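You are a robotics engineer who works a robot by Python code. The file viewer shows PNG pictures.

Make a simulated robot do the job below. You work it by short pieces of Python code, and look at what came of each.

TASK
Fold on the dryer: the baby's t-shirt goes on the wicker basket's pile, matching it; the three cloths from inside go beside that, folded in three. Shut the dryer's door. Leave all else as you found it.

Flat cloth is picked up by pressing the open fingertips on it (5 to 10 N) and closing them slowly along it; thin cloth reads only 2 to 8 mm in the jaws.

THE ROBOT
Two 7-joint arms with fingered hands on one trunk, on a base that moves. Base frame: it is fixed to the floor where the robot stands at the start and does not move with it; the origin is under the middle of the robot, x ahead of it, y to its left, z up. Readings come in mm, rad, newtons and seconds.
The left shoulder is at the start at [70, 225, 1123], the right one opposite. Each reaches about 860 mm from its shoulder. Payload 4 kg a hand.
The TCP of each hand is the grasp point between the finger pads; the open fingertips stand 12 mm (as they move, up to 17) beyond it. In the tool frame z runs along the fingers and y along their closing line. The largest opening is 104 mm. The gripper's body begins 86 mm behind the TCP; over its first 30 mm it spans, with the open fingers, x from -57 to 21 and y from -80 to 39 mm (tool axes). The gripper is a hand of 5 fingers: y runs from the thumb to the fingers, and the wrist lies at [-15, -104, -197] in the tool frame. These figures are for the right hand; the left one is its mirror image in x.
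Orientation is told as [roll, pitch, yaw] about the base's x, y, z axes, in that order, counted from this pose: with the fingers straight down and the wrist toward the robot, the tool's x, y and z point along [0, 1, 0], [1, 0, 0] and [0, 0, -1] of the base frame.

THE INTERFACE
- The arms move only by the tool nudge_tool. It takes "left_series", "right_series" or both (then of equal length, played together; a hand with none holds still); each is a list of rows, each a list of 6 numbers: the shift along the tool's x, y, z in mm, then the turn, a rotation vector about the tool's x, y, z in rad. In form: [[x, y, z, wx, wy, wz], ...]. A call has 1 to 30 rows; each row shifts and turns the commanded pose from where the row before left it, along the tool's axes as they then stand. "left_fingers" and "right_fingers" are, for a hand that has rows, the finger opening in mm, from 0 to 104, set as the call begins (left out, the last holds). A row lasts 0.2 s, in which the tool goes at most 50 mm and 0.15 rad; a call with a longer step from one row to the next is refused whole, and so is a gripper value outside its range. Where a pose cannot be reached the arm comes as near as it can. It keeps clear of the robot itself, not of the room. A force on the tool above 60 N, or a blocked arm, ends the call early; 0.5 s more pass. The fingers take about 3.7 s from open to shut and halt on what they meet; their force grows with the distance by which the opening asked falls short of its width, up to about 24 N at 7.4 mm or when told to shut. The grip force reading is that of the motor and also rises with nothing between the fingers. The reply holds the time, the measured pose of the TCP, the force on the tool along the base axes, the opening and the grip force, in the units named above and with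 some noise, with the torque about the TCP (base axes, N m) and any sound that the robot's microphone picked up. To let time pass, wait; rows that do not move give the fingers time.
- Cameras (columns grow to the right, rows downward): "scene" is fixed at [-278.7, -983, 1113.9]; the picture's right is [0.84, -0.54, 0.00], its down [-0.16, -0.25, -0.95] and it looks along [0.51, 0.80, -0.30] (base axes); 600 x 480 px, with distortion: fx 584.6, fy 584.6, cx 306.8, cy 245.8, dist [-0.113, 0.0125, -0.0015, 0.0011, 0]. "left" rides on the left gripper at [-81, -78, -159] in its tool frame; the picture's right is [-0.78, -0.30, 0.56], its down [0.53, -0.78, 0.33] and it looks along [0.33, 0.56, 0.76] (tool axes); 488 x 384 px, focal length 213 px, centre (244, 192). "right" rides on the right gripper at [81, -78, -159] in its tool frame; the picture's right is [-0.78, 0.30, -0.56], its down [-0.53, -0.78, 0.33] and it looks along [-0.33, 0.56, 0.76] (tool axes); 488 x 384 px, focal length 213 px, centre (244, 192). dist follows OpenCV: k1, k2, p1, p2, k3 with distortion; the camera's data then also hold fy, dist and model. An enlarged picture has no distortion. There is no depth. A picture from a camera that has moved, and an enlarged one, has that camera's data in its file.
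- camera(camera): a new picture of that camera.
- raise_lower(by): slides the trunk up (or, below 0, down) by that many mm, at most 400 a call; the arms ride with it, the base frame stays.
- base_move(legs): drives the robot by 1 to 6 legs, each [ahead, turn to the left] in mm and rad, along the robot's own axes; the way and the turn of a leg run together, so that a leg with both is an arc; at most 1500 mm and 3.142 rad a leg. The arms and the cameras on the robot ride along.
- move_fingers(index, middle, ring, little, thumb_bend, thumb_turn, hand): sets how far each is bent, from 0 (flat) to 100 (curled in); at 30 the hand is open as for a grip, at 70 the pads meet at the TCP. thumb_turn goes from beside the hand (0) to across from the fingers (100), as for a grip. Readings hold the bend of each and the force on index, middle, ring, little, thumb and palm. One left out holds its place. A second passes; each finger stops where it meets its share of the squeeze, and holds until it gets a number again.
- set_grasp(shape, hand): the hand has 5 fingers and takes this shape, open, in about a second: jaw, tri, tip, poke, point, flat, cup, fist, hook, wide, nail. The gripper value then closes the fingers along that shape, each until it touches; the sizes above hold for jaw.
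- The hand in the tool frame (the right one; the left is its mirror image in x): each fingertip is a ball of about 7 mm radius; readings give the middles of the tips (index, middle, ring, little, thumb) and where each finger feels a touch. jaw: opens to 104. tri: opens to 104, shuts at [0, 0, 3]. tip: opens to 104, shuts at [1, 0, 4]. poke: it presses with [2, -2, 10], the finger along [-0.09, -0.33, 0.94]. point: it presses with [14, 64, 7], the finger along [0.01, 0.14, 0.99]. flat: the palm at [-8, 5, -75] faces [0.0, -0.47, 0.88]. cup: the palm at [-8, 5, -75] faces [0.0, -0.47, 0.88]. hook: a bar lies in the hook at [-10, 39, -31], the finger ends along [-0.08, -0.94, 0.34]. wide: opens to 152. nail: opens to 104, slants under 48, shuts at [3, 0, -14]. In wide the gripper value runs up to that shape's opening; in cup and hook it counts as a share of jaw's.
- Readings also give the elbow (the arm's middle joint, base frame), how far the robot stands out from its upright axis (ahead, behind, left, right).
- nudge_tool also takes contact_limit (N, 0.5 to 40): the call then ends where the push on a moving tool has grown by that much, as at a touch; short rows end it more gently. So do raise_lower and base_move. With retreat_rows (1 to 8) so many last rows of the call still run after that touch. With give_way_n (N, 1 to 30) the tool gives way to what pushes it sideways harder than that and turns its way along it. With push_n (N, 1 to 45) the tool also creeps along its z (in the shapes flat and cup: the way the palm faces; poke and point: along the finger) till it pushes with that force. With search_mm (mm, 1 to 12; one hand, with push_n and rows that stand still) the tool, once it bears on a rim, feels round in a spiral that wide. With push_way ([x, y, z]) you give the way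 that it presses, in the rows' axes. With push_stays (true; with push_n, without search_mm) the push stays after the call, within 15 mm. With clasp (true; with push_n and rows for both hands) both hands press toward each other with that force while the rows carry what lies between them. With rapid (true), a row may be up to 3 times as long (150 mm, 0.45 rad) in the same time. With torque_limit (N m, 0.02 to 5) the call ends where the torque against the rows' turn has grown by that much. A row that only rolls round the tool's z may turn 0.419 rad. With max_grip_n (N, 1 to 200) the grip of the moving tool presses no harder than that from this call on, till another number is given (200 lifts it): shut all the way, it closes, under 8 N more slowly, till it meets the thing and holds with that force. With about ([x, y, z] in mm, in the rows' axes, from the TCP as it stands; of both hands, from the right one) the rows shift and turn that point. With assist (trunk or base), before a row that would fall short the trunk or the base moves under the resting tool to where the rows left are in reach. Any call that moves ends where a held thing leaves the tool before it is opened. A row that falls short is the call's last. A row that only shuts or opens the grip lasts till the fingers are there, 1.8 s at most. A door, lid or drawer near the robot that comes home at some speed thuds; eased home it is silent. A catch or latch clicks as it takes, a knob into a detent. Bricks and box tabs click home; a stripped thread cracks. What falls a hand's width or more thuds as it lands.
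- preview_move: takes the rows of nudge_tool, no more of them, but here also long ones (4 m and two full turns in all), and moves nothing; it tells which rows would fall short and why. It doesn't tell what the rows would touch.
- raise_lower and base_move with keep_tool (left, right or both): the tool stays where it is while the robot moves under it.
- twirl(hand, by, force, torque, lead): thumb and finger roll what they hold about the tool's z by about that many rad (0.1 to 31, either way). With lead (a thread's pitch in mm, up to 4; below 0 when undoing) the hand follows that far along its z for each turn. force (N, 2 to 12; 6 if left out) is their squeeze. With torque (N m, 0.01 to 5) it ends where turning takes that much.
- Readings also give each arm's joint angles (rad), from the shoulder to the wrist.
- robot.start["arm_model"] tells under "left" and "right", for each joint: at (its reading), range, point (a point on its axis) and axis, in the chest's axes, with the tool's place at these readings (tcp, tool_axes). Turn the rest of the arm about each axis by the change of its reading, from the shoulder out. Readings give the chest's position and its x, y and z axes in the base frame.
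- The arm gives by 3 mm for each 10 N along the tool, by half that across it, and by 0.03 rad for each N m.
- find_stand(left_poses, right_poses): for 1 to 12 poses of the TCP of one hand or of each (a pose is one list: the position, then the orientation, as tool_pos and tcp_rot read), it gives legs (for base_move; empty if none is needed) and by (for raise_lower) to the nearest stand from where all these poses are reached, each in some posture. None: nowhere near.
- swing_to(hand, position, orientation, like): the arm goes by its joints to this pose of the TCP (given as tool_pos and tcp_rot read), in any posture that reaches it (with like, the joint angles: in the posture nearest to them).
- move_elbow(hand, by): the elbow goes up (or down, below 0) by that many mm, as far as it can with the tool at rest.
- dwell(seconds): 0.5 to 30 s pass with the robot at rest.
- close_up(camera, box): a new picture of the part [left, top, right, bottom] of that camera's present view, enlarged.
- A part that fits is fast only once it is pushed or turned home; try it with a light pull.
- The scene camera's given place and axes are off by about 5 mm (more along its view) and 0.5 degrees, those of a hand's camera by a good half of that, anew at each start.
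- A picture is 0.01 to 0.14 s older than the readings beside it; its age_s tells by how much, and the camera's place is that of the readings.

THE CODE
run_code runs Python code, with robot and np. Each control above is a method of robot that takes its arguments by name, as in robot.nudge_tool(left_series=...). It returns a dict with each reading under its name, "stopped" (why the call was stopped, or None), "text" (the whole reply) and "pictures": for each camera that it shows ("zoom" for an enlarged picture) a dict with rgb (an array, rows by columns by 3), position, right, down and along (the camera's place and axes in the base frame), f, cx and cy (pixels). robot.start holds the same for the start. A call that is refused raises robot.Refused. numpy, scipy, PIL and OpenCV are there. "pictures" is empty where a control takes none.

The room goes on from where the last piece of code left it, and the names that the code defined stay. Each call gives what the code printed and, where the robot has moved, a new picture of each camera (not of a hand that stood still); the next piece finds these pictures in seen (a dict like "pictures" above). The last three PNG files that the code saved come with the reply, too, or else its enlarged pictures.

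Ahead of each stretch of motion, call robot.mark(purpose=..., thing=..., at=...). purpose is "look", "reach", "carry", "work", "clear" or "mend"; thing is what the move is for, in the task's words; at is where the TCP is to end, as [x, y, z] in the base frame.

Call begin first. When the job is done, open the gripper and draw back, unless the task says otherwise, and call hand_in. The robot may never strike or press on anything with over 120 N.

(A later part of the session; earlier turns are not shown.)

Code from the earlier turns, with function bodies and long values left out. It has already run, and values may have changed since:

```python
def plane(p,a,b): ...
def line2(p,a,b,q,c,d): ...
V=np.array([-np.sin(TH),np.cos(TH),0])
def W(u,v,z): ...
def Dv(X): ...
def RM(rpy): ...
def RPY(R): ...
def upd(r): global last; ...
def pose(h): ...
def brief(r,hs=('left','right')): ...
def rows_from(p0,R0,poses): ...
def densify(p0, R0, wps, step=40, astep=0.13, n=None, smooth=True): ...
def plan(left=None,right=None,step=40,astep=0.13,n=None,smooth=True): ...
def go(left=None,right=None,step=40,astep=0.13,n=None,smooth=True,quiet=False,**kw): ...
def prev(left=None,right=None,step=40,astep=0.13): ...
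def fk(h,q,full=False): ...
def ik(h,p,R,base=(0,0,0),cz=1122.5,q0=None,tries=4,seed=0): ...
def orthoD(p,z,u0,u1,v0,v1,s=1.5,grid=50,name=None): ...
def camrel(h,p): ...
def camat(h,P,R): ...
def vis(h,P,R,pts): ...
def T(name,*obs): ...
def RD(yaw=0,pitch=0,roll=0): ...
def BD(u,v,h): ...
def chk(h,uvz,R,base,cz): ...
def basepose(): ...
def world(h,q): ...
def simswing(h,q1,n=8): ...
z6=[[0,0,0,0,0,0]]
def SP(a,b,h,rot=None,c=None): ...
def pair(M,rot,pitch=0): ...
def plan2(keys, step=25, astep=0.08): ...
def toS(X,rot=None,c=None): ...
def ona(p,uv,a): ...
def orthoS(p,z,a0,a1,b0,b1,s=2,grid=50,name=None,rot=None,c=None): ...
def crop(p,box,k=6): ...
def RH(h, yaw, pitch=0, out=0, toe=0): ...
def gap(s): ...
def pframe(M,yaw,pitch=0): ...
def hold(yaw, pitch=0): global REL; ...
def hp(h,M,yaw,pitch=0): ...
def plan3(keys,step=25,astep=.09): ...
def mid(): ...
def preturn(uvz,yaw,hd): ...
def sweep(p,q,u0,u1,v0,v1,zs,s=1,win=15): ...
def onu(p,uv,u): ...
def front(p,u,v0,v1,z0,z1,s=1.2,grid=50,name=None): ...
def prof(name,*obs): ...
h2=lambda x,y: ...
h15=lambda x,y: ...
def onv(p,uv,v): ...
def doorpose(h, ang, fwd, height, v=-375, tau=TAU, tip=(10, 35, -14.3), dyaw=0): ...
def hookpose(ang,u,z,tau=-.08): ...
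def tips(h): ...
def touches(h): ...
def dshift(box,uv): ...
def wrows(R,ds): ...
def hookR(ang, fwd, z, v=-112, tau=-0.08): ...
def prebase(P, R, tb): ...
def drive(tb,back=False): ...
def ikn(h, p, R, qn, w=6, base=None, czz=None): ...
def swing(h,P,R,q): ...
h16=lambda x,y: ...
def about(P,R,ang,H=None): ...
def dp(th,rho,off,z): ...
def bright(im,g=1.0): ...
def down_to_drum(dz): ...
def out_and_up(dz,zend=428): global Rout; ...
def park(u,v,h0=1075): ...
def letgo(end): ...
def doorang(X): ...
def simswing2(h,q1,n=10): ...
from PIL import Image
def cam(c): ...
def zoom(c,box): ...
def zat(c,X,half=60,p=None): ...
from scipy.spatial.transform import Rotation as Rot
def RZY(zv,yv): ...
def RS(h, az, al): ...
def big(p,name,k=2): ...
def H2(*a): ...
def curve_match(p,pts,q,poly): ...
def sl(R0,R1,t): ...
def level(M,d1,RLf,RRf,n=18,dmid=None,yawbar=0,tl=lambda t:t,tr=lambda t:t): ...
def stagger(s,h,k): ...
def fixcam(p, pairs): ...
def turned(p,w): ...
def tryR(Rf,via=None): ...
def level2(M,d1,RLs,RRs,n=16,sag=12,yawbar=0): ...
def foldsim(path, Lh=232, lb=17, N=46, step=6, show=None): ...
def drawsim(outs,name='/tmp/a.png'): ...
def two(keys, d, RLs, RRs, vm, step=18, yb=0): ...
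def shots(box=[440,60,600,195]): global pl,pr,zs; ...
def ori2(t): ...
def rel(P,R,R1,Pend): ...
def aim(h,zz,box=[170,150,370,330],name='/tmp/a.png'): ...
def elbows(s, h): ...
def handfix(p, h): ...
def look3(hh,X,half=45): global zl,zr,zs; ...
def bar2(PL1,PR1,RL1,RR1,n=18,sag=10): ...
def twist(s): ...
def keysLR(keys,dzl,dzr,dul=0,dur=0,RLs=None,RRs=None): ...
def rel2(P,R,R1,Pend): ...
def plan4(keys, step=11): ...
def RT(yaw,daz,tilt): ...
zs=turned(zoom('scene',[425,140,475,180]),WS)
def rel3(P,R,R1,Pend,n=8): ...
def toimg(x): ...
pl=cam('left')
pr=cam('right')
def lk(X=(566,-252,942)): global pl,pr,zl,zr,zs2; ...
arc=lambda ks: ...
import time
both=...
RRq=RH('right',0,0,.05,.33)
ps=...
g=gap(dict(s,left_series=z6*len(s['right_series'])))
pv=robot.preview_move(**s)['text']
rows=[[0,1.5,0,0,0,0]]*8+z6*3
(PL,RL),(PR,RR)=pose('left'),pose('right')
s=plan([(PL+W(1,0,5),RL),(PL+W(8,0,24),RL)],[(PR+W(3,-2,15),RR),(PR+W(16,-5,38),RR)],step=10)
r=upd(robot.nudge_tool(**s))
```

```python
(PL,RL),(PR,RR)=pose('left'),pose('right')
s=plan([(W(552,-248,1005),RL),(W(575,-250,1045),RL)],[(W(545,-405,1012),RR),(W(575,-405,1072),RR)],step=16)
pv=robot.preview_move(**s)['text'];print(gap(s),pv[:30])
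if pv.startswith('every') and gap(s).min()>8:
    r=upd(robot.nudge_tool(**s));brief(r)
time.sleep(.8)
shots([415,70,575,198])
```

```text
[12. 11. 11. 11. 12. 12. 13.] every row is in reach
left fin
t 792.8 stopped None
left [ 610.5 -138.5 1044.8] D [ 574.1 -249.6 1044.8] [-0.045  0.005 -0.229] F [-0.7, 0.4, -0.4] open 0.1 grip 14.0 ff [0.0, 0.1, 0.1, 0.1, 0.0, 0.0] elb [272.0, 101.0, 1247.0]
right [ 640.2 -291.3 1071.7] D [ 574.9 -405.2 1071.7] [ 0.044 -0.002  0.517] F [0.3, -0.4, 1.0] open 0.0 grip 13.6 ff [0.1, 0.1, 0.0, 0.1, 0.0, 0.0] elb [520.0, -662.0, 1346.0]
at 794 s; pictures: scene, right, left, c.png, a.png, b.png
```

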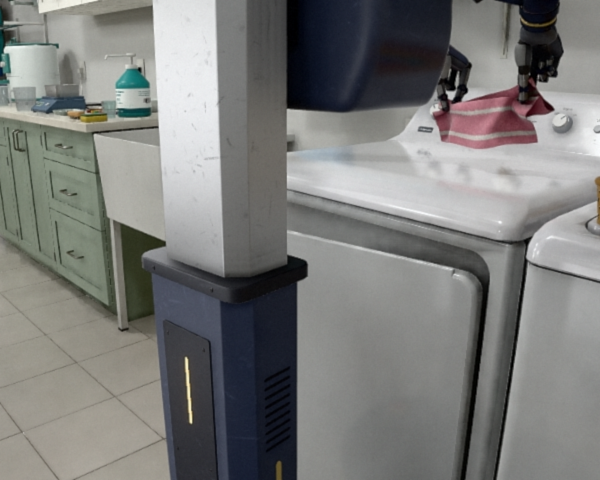

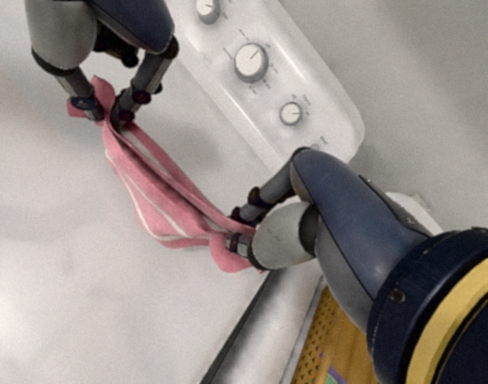

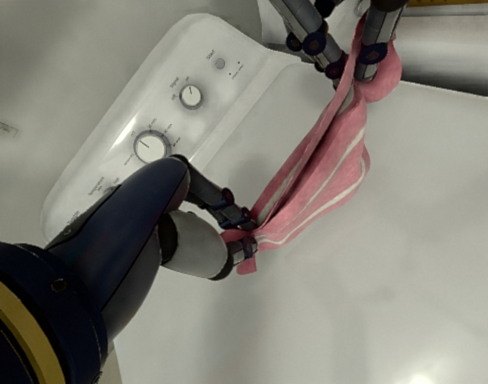

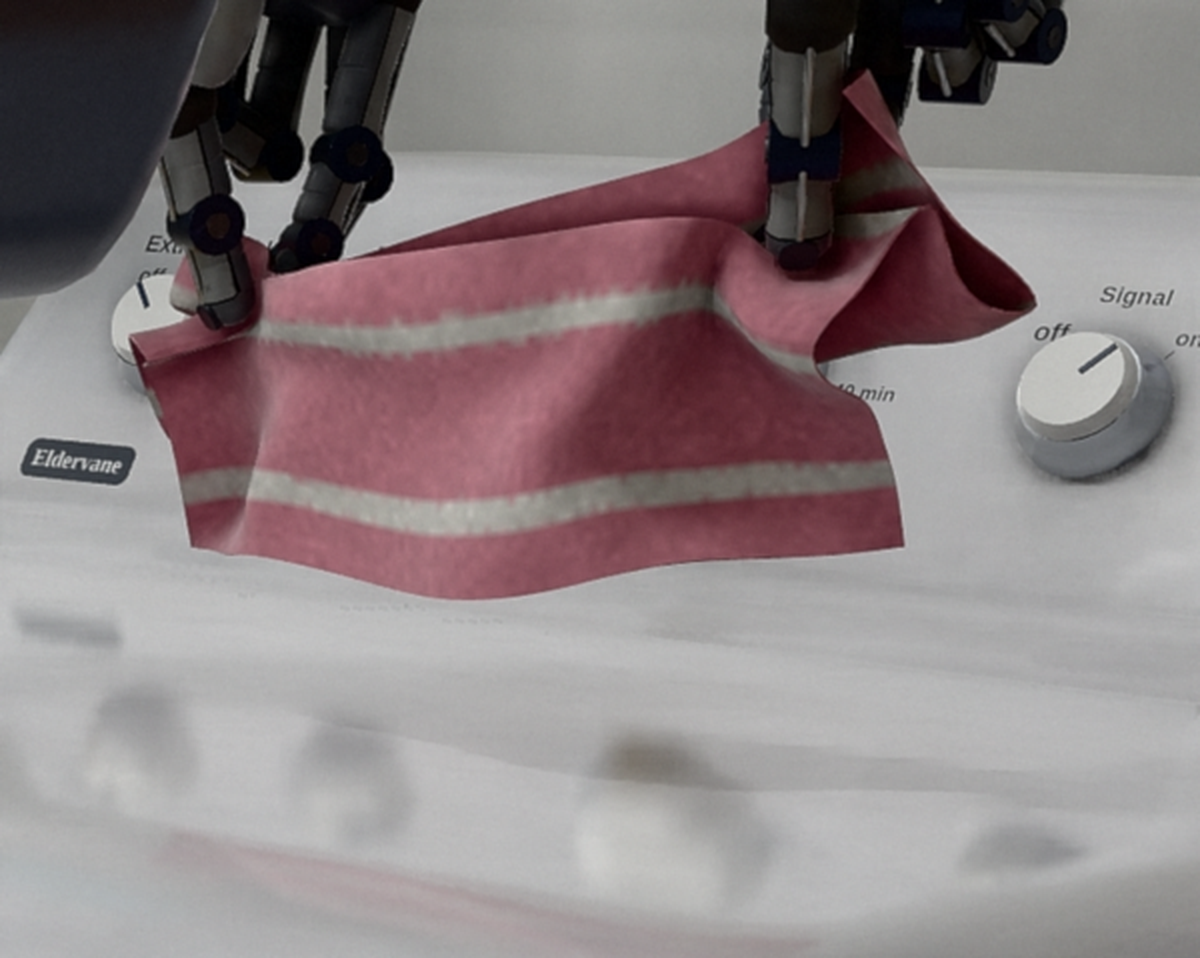

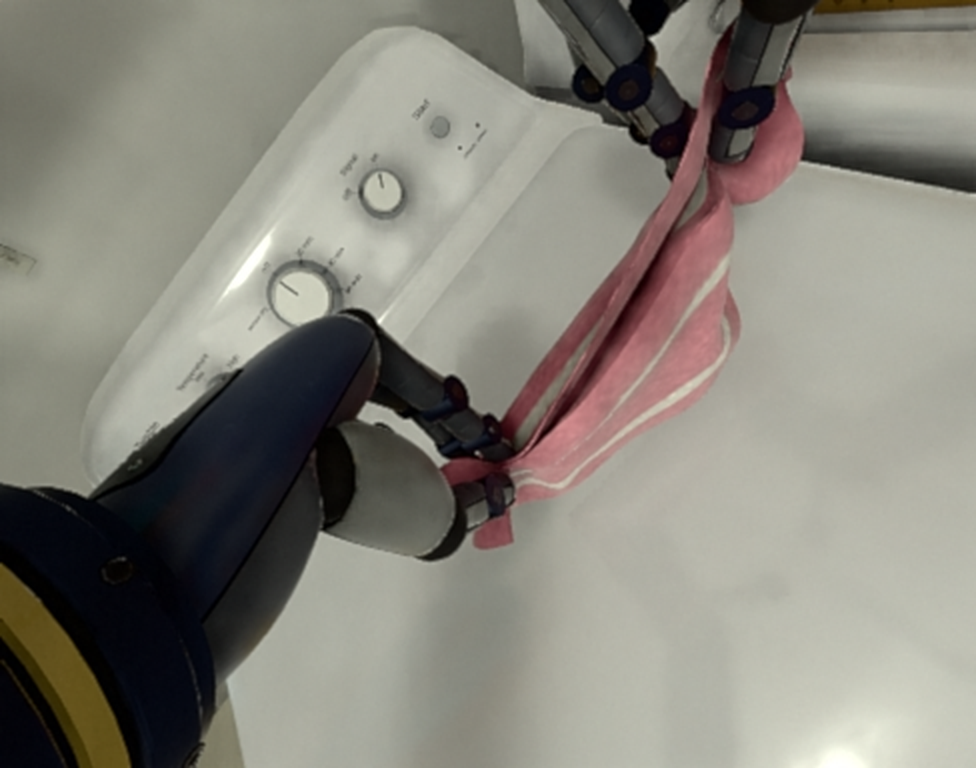

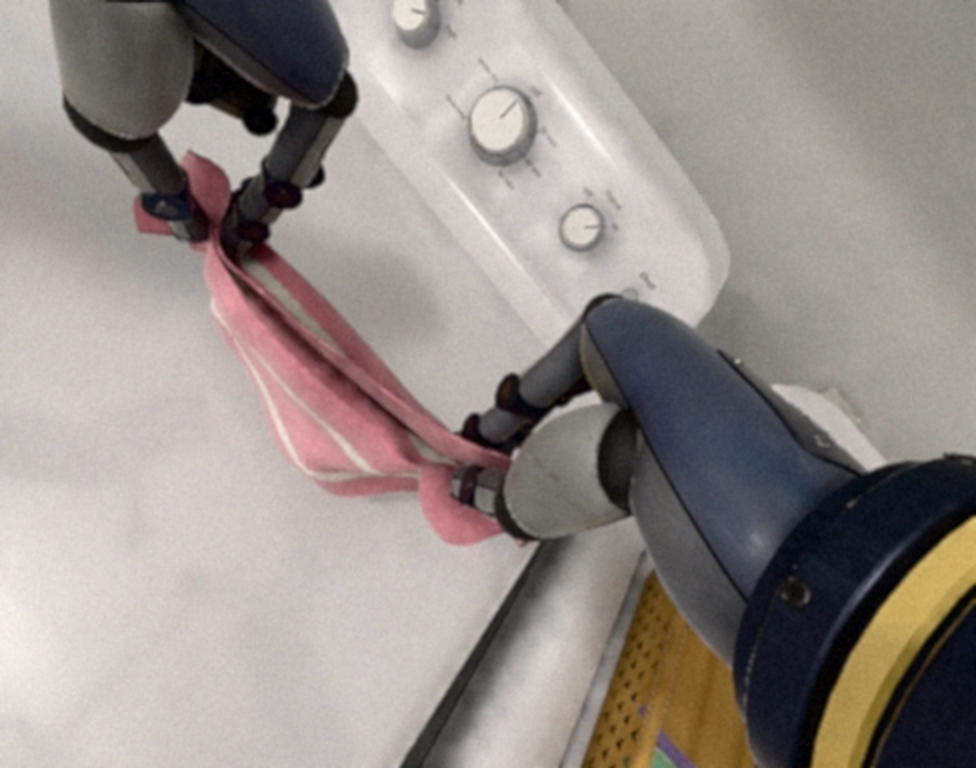

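```python
plf,prf=handfix(pl,'left'),handfix(pr,'right')
for nm,px,u in[('bot L',(192,546),575),('bot mid',(470,600),560),('bot R',(903,546),580),('loop R',(1035,305),615)]:
    print(nm,np.round(Dv(onu(zs,H2(*px),u))))
M0=hold(0);bp=basepose();print(bp)
Mp,yp=preturn((636,-783,1112),0,-.38);print(Dv(Mp),yp)
s=plan3([(M0,0),(M0+(Mp-M0)*.4+W(0,0,12),yp*.4),(Mp,yp)],step=20)
pv=robot.preview_move(**s)['text'];print(len(s['left_series']),pv[:200],gap(s).min());elbows(s,'right');elbows(s,'left')
```

```text
bot L [ 575. -234.  975.]
bot mid [ 560. -332.  971.]
bot R [ 580. -440.  993.]
loop R [ 615. -450. 1051.]
[   1.327 -412.539    0.097]
[ 735.24  -450.259 1112.   ] 0.477
13 every row is in reach
left fingertips at the last pose, as now bent (base frame): [[761.0, -252.0, 1096.0], [757.0, -235.0, 1095.0], [747.0, -218.0, 1163.0], [743.0, -207.0, 1168.0], [746.0, -247.0, 1 14.0
right margin 0.51 err 0.1 lowest elbow 1307 end q [ 1.76  0.32 -1.87  0.55  2.24 -1.06 -0.59] [ 414. -685. 1307.]
left margin 0.48 err 0.0 lowest elbow 1249 end q [ 1.64  0.08 -1.55  1.03  1.11 -1.22  1.01] [ 377. -143. 1277.]
at 794 s; pictures: scene
```

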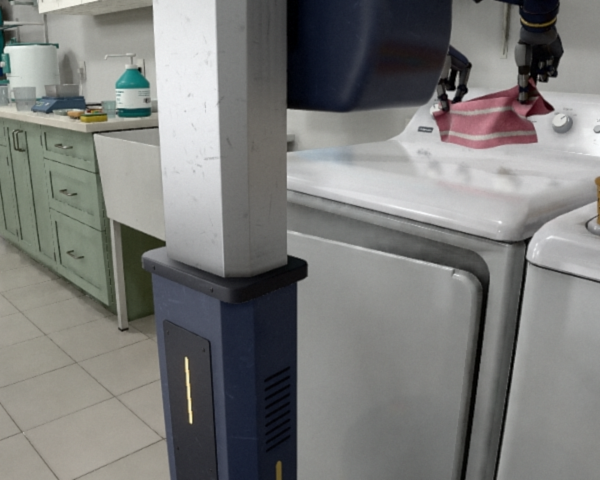

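```python
Mp,yp=preturn((632,-783,1110),0,-.38)
s=plan3([(M0,0),(M0+(Mp-M0)*.4+W(0,0,12),yp*.4),(Mp,yp)],step=20)
pv=robot.preview_move(**s)['text']
if pv.startswith('every') and gap(s).min()>8:
    robot.mark(purpose='carry',thing='pink cloth',at=list(map(float,W(632,-860,1123))))
    r=upd(robot.nudge_tool(**s))
    if not r['stopped']:
        r=upd(robot.base_move(legs=[[0,-.38-float(bp[2])]]));brief(r);print(basepose())
pl=cam('left');pr=cam('right');big(pl,'/tmp/a.png');big(pr,'/tmp/b.png')
A=toimg(orthoD(pl,945,460,700,-960,-620,s=2.8,grid=20));B=toimg(orthoD(pr,945,460,700,-960,-620,s=2.8,grid=20))
im=Image.new('RGB',(A.width,A.height*2));im.paste(A,(0,0));im.paste(B,(0,A.height));im.save('/tmp/c.png')
```

```text
t 798.5 stopped None
left [ 752.1 -574.7 1097.1] D [ 632.1 -704.5 1097.1] [-0.049  0.    -0.234] F [1.8, -2.8, 0.7] open 0.1 grip 13.9 ff [0.0, 0.0, 0.0, 0.0, 0.0, 0.1] elb [516.0, -251.0, 1276.0]
right [ 781.2 -728.  1122.1] D [ 632.2 -860.5 1122.1] [ 0.042 -0.005  0.511] F [-1.6, -0.9, 0.5] open 0.0 grip 14.5 ff [0.0, 0.0, 0.0, 0.0, 0.0, 0.1] elb [390.0, -799.0, 1291.0]
[   2.514 -411.644   -0.381]
at 799 s; pictures: scene, right, left, a.png, b.png, c.png
```

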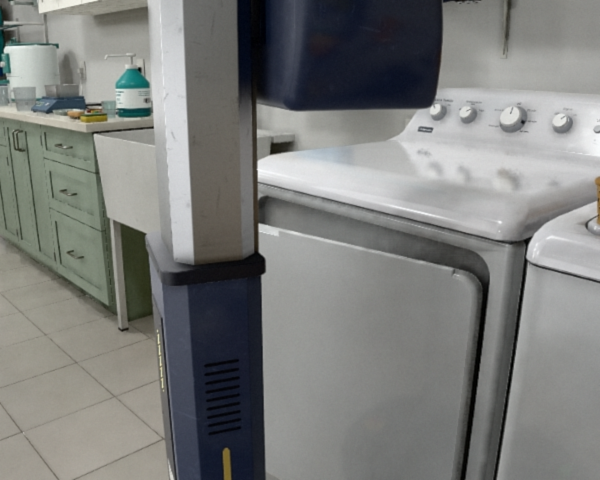

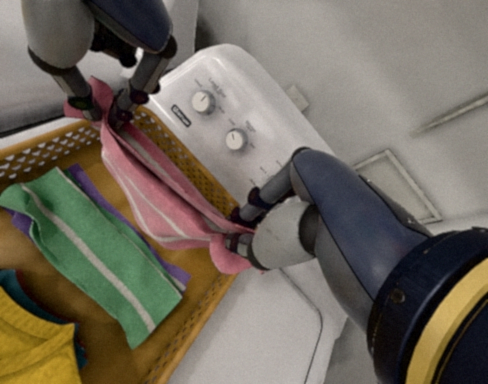

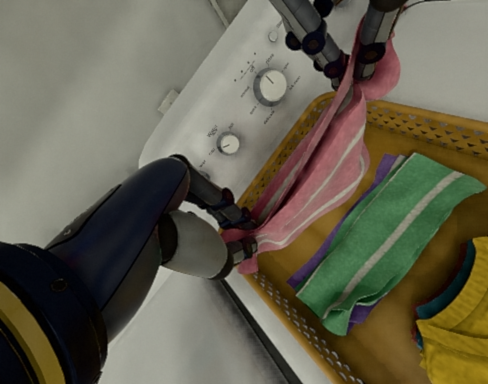

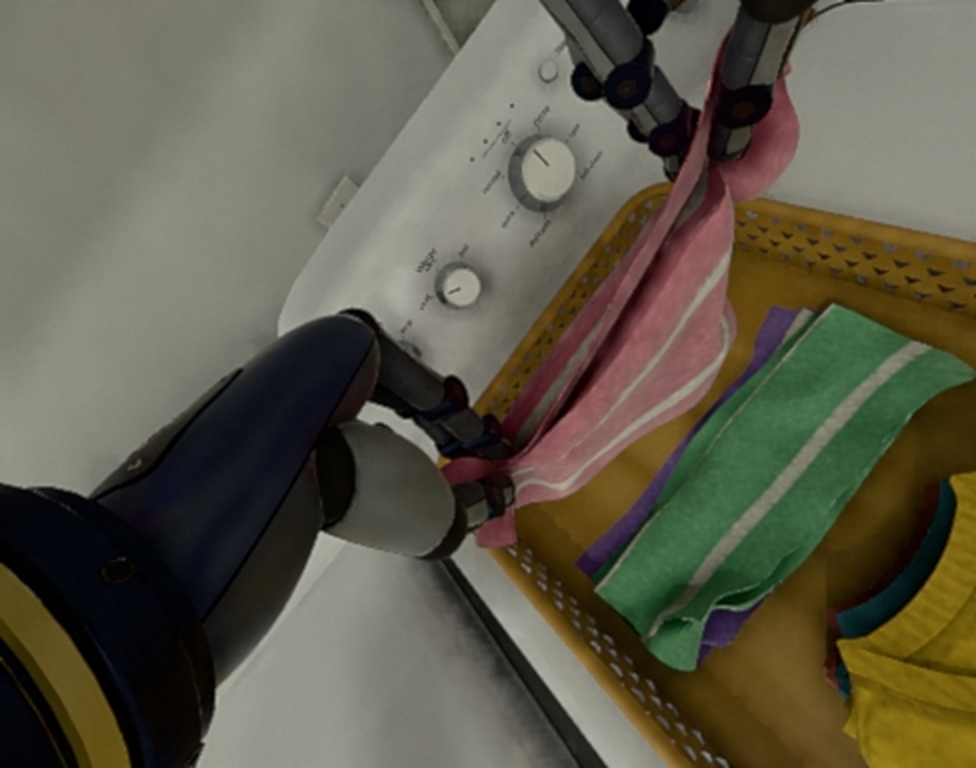

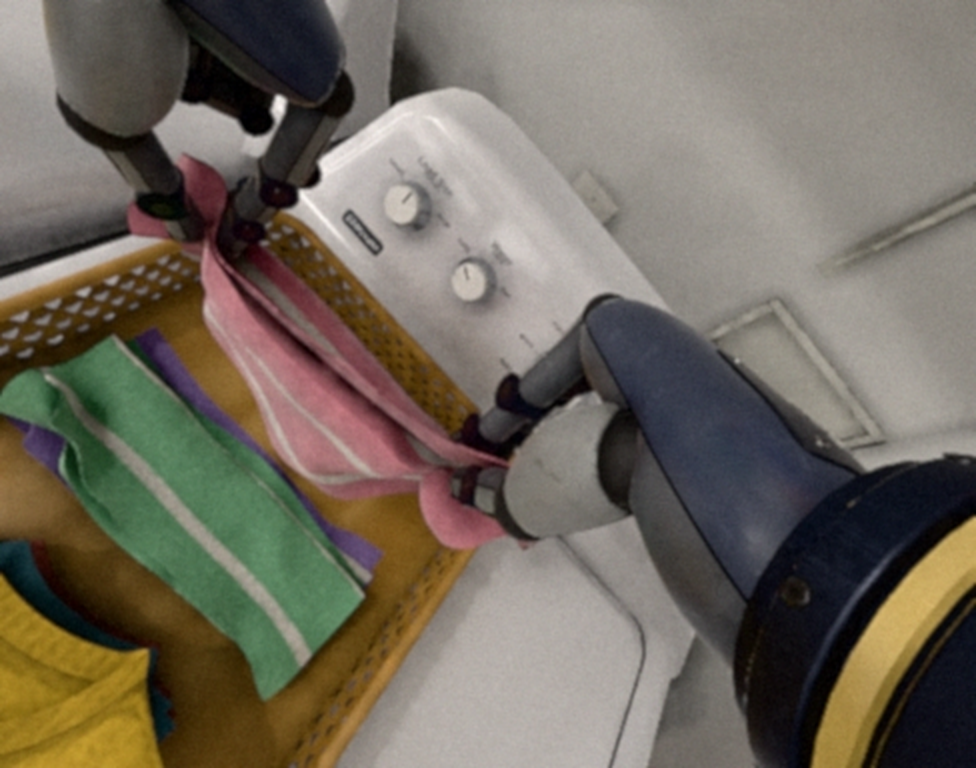

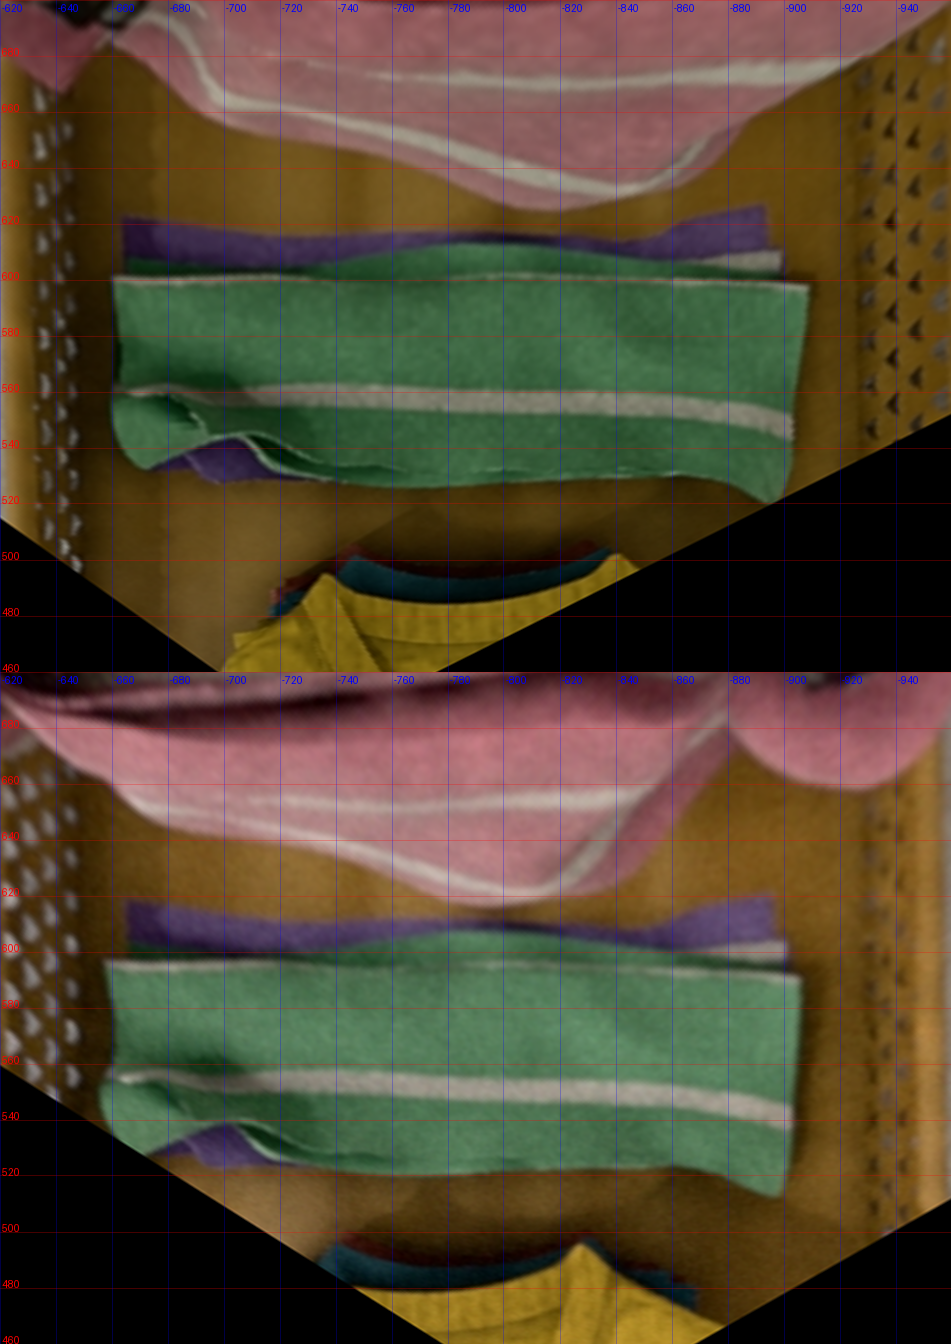

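```python
plf,prf=handfix(pl,'left'),handfix(pr,'right')
for nm,a,b in[('far L',(596,591),(112,337)),('far R',(835,305),(365,593)),('stripe R',(925,346),(303,660)),('stripe L',(648,638),(45,372)),('near R',(975,378),(265,699)),('purple far R',(775,308),(383,555)),('purple far L',(578,563),(157,330))]:
    T(nm,(plf,H2(*a)),(prf,H2(*b)))
print('pink bottom edge')
curve_match(plf,[(560,497),(600,470),(650,430),(700,400),(725,365),(737,325)],prf,[(205,315),(230,360),(255,410),(275,455),(305,480),(340,497),(380,495),(420,487)])
```

```text
far L D [ 594.4 -664.6  949.7] [1.9, 1.9]
far R D [ 591.7 -907.   947.9] [1.4, 1.4]
stripe R D [ 541.1 -904.4  942.1] [2.6, 2.6]
stripe L D [ 555.2 -668.7  953. ] [1.6, 1.6]
near R D [ 514.2 -905.7  924.1] [3.1, 3.1]
purple far R D [ 627.6 -906.3  916.5] [2.6, 2.6]
purple far L D [ 621.9 -663.4  927.1] [1.0, 1.0]
pink bottom edge
(560, 497) [ 627.6 -704.3 1011.8] [3.0, 3.0]
(600, 470) [ 609.7 -732.8 1044.5] [0.1, 0.1]
(650, 430) [ 598.9 -762.8 1054.9] [0.1, 0.1]
(700, 400) [ 592.6 -789.1 1044.9] [0.0, 0.0]
(725, 365) [ 581.4 -796.7 1085.4] [0.0, 0.0]
(737, 325) [ 572.6 -795.  1129.4] [0.1, 0.1]
at 799 s; pictures: none, as the robot has not moved
```

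```python
RL0,RR0=pose('left')[1],pose('right')[1]
def tilt(R,p): return Rot.from_rotvec(V*p).as_matrix()@R
def lay(keys,step=11):
    # keys: (uL,zL,uR,zR,pitch)
    return plan([(W(a,vL,b),tilt(RL0,p)) for a,b,c,d,p in keys],[(W(c,vR,d),tilt(RR0,p)) for a,b,c,d,p in keys],step=step,astep=.08)
vL,vR=-704,-861
s=lay([(640,1070,640,1090,-.2),(644,1030,644,1044,-.35)],14)
pv=robot.preview_move(**s)['text'];print(len(s['left_series']),pv[:200],gap(s).min());elbows(s,'right');elbows(s,'left')
if pv.startswith('every') and gap(s).min()>8:
    robot.mark(purpose='carry',thing='pink cloth',at=list(map(float,W(553,-861,972))))
    r=upd(robot.nudge_tool(**s));brief(r)
def bk(z=945):
    global pl,pr,plf,prf
    pl=cam('left');pr=cam('right');big(pl,'/tmp/a.png');big(pr,'/tmp/b.png');plf,prf=handfix(pl,'left'),handfix(pr,'right')
    A=toimg(orthoD(pl,z,460,700,-960,-620,s=2.8,grid=20));B=toimg(orthoD(pr,z,460,700,-960,-620,s=2.8,grid=20))
    im=Image.new('RGB',(A.width,A.height*2));im.paste(A,(0,0));im.paste(B,(0,A.height));im.save('/tmp/c.png')
bk()
```

```text
6 every row is in reach
left fingertips at the last pose, as now bent (base frame): [[764.0, -581.0, 1026.0], [767.0, -565.0, 1028.0], [744.0, -549.0, 1093.0], [743.0, -537.0, 1099.0], [753.0, -570.0, 1 13.0
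right margin 0.73 err 0.1 lowest elbow 1239 end q [ 1.52  0.6  -1.68  1.03  2.02 -0.49 -0.58] [ 182. -910. 1239.]
left margin 0.51 err 0.0 lowest elbow 1224 end q [ 1.48  0.12 -1.66  1.26  0.54 -1.18  1.33] [ 463. -332. 1224.]
t 801.3 stopped None
left [ 762.8 -574.3 1029.9] D [ 642.7 -706.1 1029.9] [ 0.1   -0.314 -0.26 ] F [-0.7, 1.1, 1.6] open 0.1 grip 14.1 ff [0.0, 0.1, 0.0, 0.0, 0.0, 0.0] elb [517.0, -245.0, 1243.0]
right [ 792.2 -727.4 1043.1] D [ 643.2 -862.  1043.1] [-0.072 -0.339  0.529] F [-1.0, -0.2, 1.9] open 0.0 grip 13.6 ff [0.0, 0.0, 0.0, 0.0, 0.0, 0.0] elb [346.0, -862.0, 1226.0]
at 801 s; pictures: scene, right, left, a.png, b.png, c.png
```

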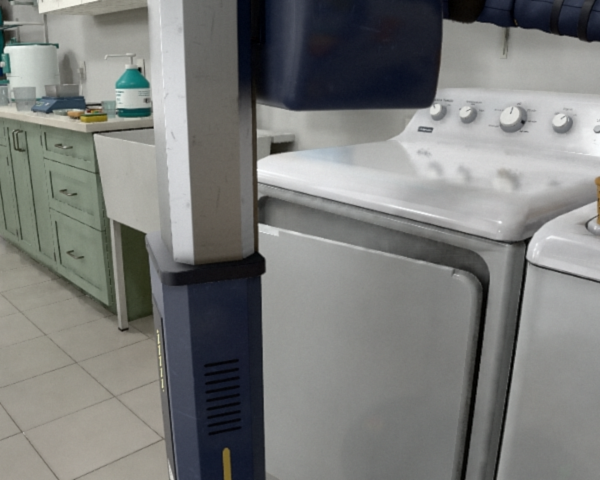

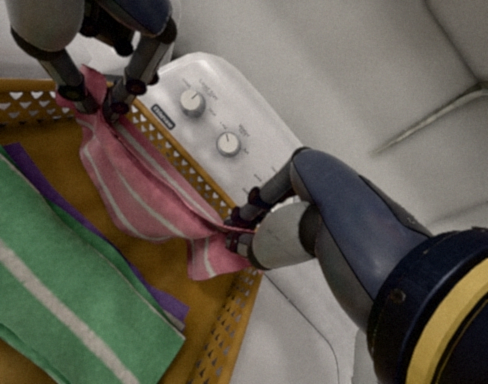

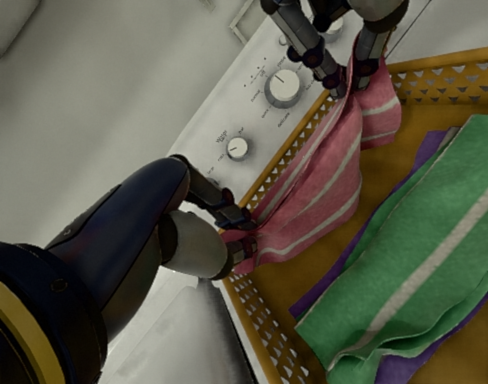

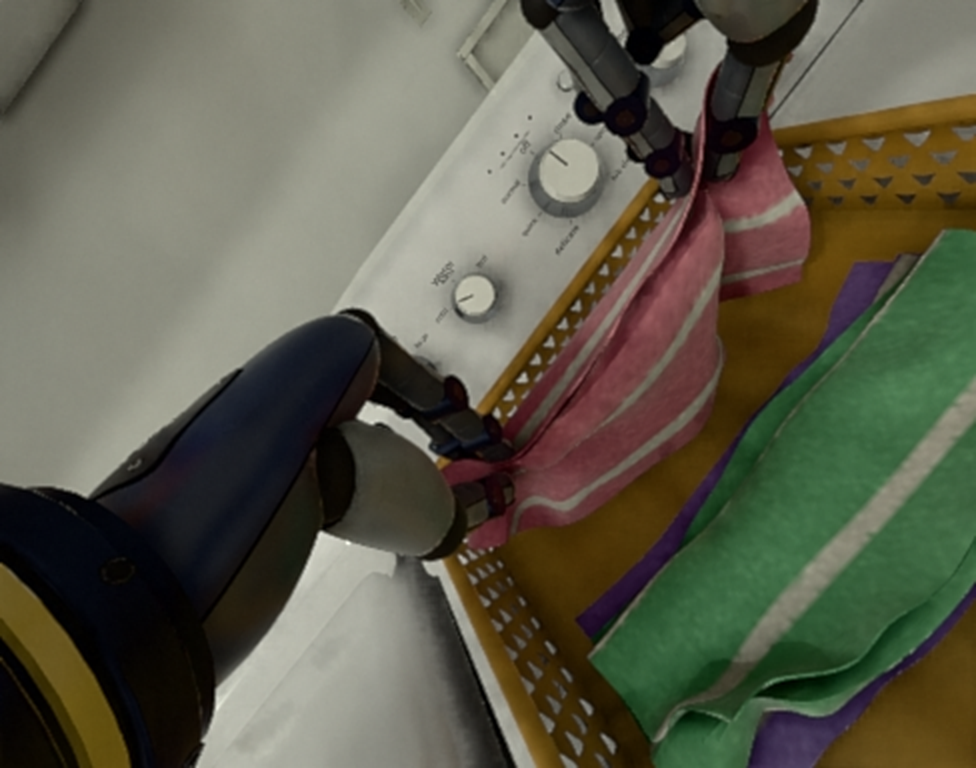

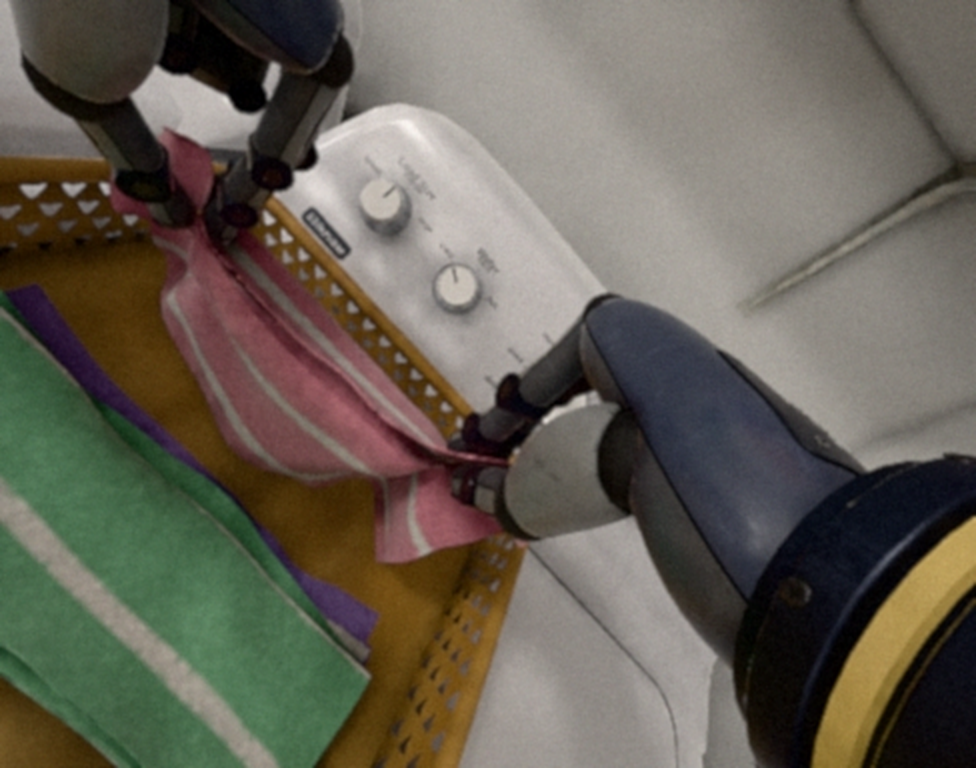

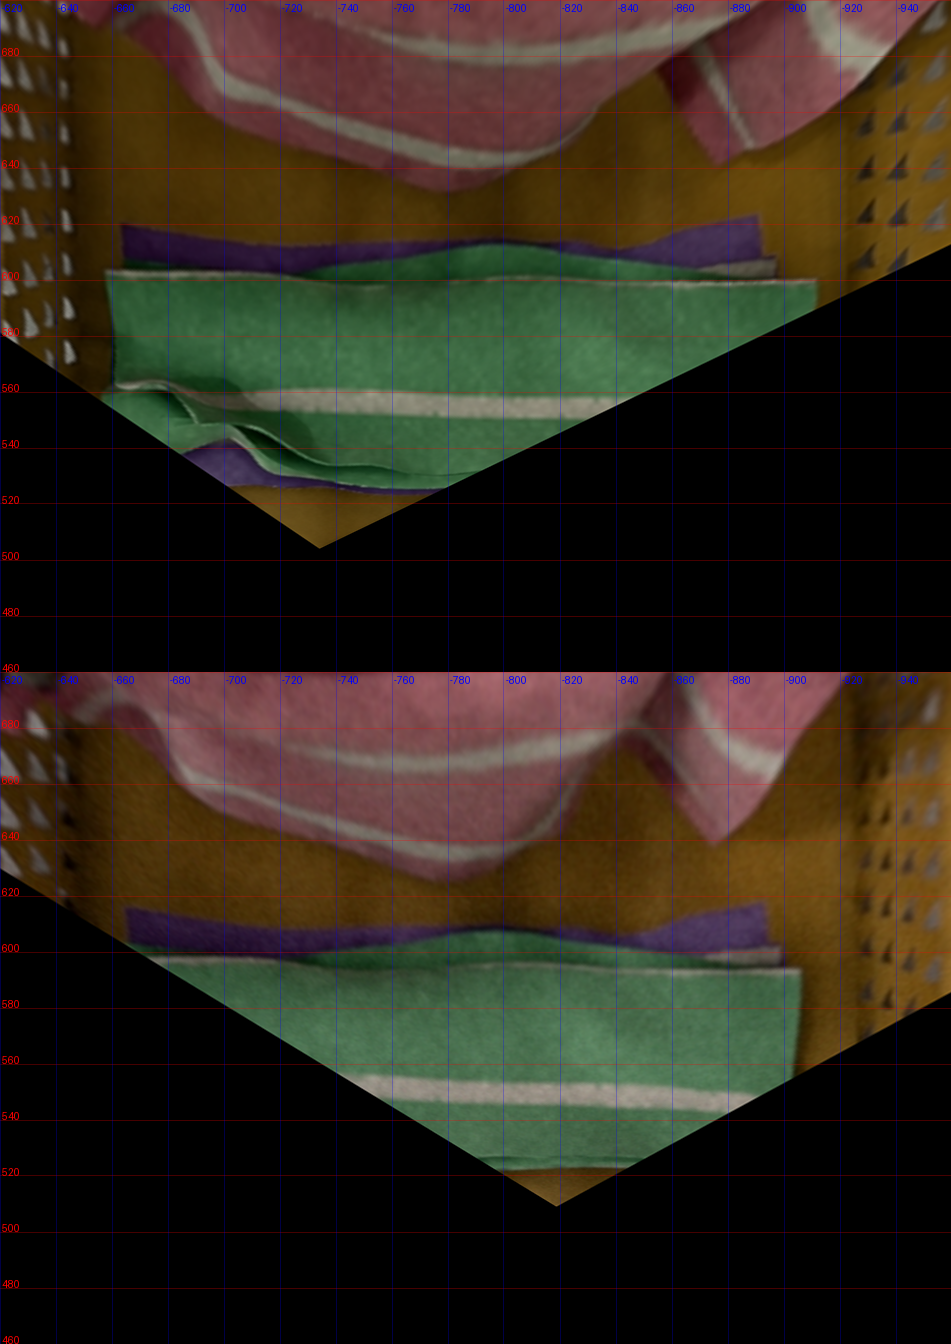

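```python
vL,vR=-705,-862
s=lay([(636,1021,636,1035,-.35),(615,1015,617,1030,-.35),(592,1005,595,1022,-.35),(570,992,572,1010,-.33),(556,982,556,1000,-.3)],10)
pv=robot.preview_move(**s)['text'];print(len(s['left_series']),pv[:40],gap(s).min());elbows(s,'right');elbows(s,'left')
if pv.startswith('every') and gap(s).min()>8:
    r=upd(robot.nudge_tool(**s));brief(r)
bk()
```

```text
11 every row is in reach
left fingertips at 12.0
right margin 0.94 err 0.0 lowest elbow 1219 end q [ 1.41  0.86 -1.63  1.41  1.69 -0.46 -0.31] [ 107. -951. 1219.]
left margin 0.49 err 0.0 lowest elbow 1219 end q [ 1.47  0.09 -1.79  1.47  0.54 -1.31  1.58] [ 460. -341. 1219.]
t 804.1 stopped None
left [ 677.8 -588.7  981.8] D [ 556.5 -704.4  981.8] [ 0.077 -0.279 -0.25 ] F [0.6, -2.2, 4.0] open 0.1 grip 13.8 ff [0.0, 0.1, 0.1, 0.1, 0.1, 0.0] elb [515.0, -249.0, 1217.0]
right [ 706.3 -743.7 1001.1] D [ 555.7 -862.  1001.1] [-0.056 -0.286  0.525] F [0.1, 0.4, 0.4] open 0.0 grip 14.1 ff [0.1, 0.0, 0.1, 0.0, 0.1, 0.0] elb [284.0, -915.0, 1230.0]
at 804 s; pictures: scene, right, left, a.png, b.png, c.png
```

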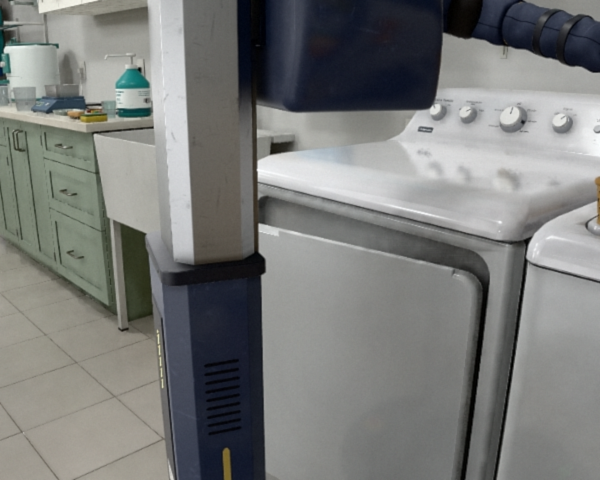

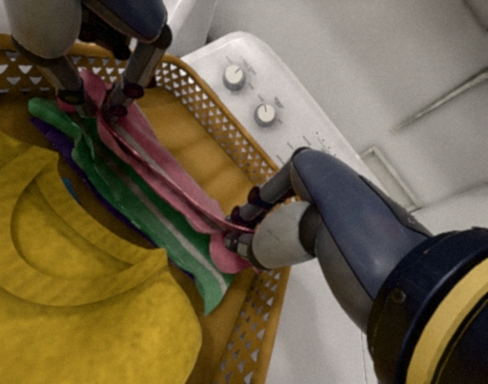

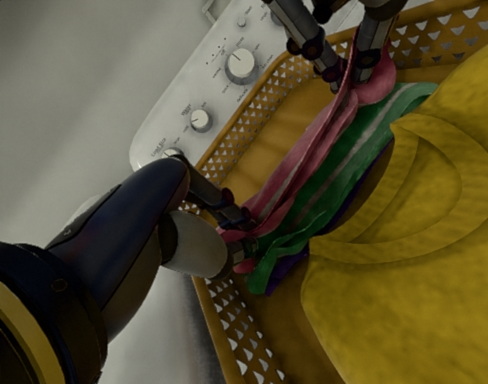

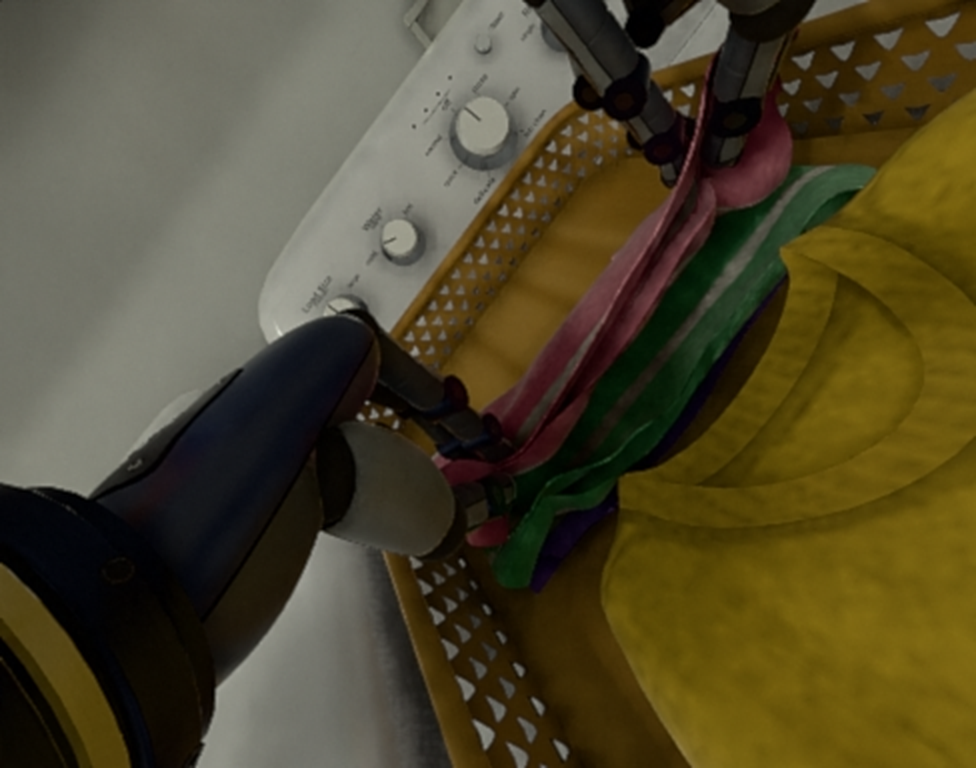

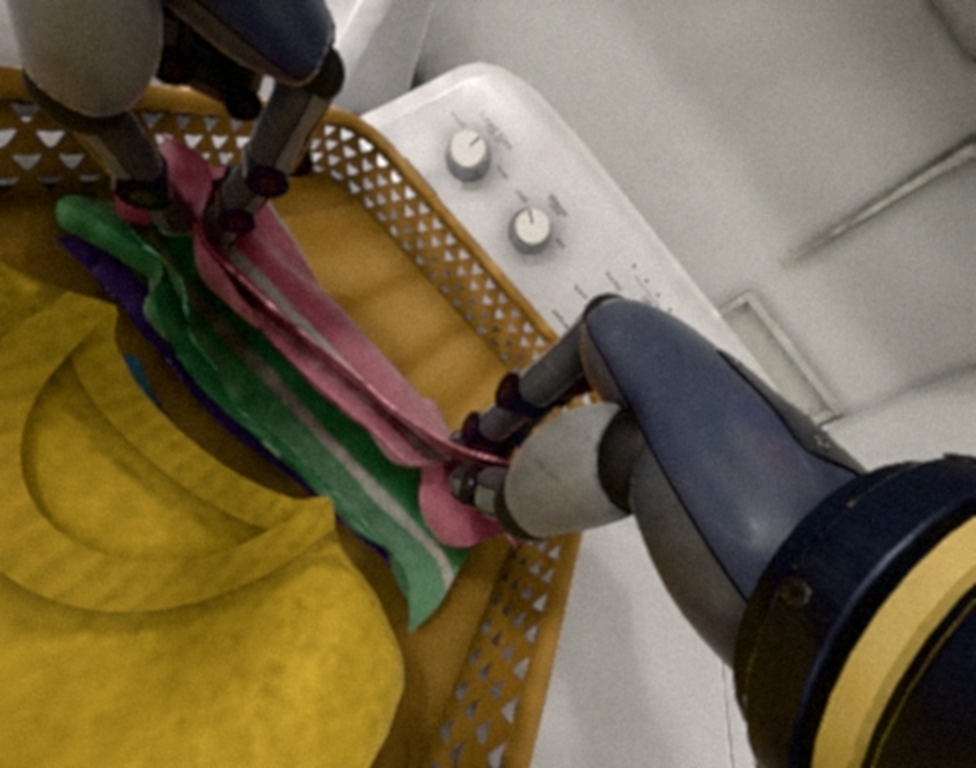

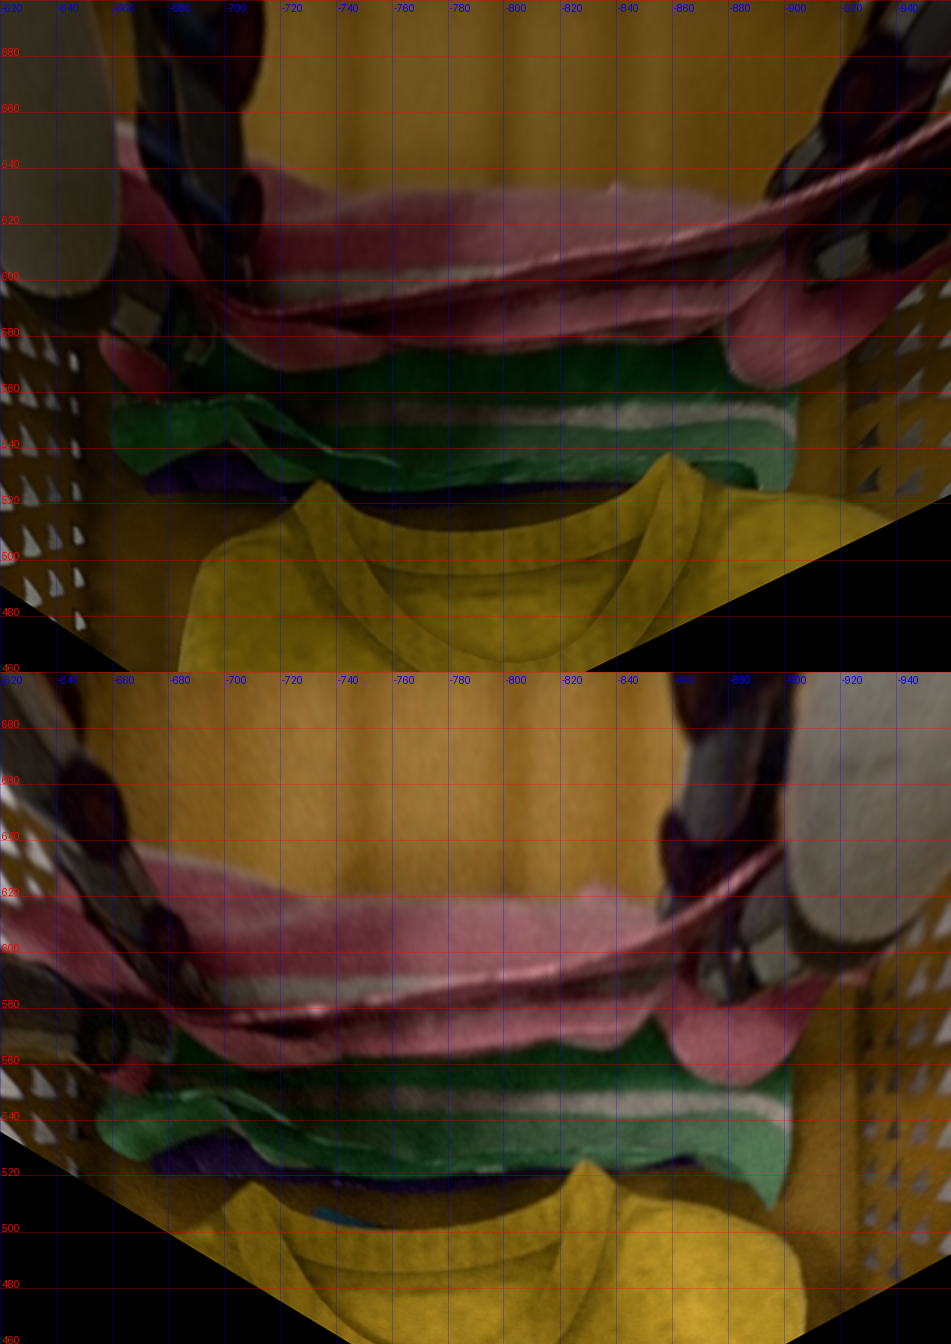

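```python
s=lay([(549,976,548,991,-.22),(544,971,546,981,-.14),(541,968,551,973,-.08)],6)
pv=robot.preview_move(**s)['text'];print(len(s['left_series']),pv[:40],gap(s).min());elbows(s,'right');elbows(s,'left')
if pv.startswith('every') and gap(s).min()>8:
    r=upd(robot.nudge_tool(**s));brief(r)
bk(952)
```

```text
6 every row is in reach
left fingertips at 12.0
right margin 0.85 err 0.0 lowest elbow 1227 end q [ 1.47  0.75 -1.7   1.26  1.8  -0.66 -0.33] [ 140. -936. 1227.]
left margin 0.50 err 0.0 lowest elbow 1218 end q [ 1.49  0.1  -1.77  1.42  0.78 -1.21  1.51] [ 462. -337. 1223.]
t 805.8 stopped None
left [ 663.6 -592.2  967.8] D [ 541.9 -705.2  967.8] [-0.017 -0.073 -0.236] F [1.2, 0.4, 1.8] open 0.1 grip 13.7 ff [0.0, 0.1, 0.0, 0.1, 0.0, 0.0] elb [515.0, -242.0, 1208.0]
right [ 701.3 -744.7  972.8] D [ 550.6 -862.1  972.8] [ 0.019 -0.084  0.513] F [-2.3, -1.2, 2.3] open 0.0 grip 13.8 ff [0.0, 0.0, 0.1, 0.0, 0.1, 0.1] elb [311.0, -895.0, 1229.0]
at 806 s; pictures: scene, right, left, a.png, b.png, c.png
```

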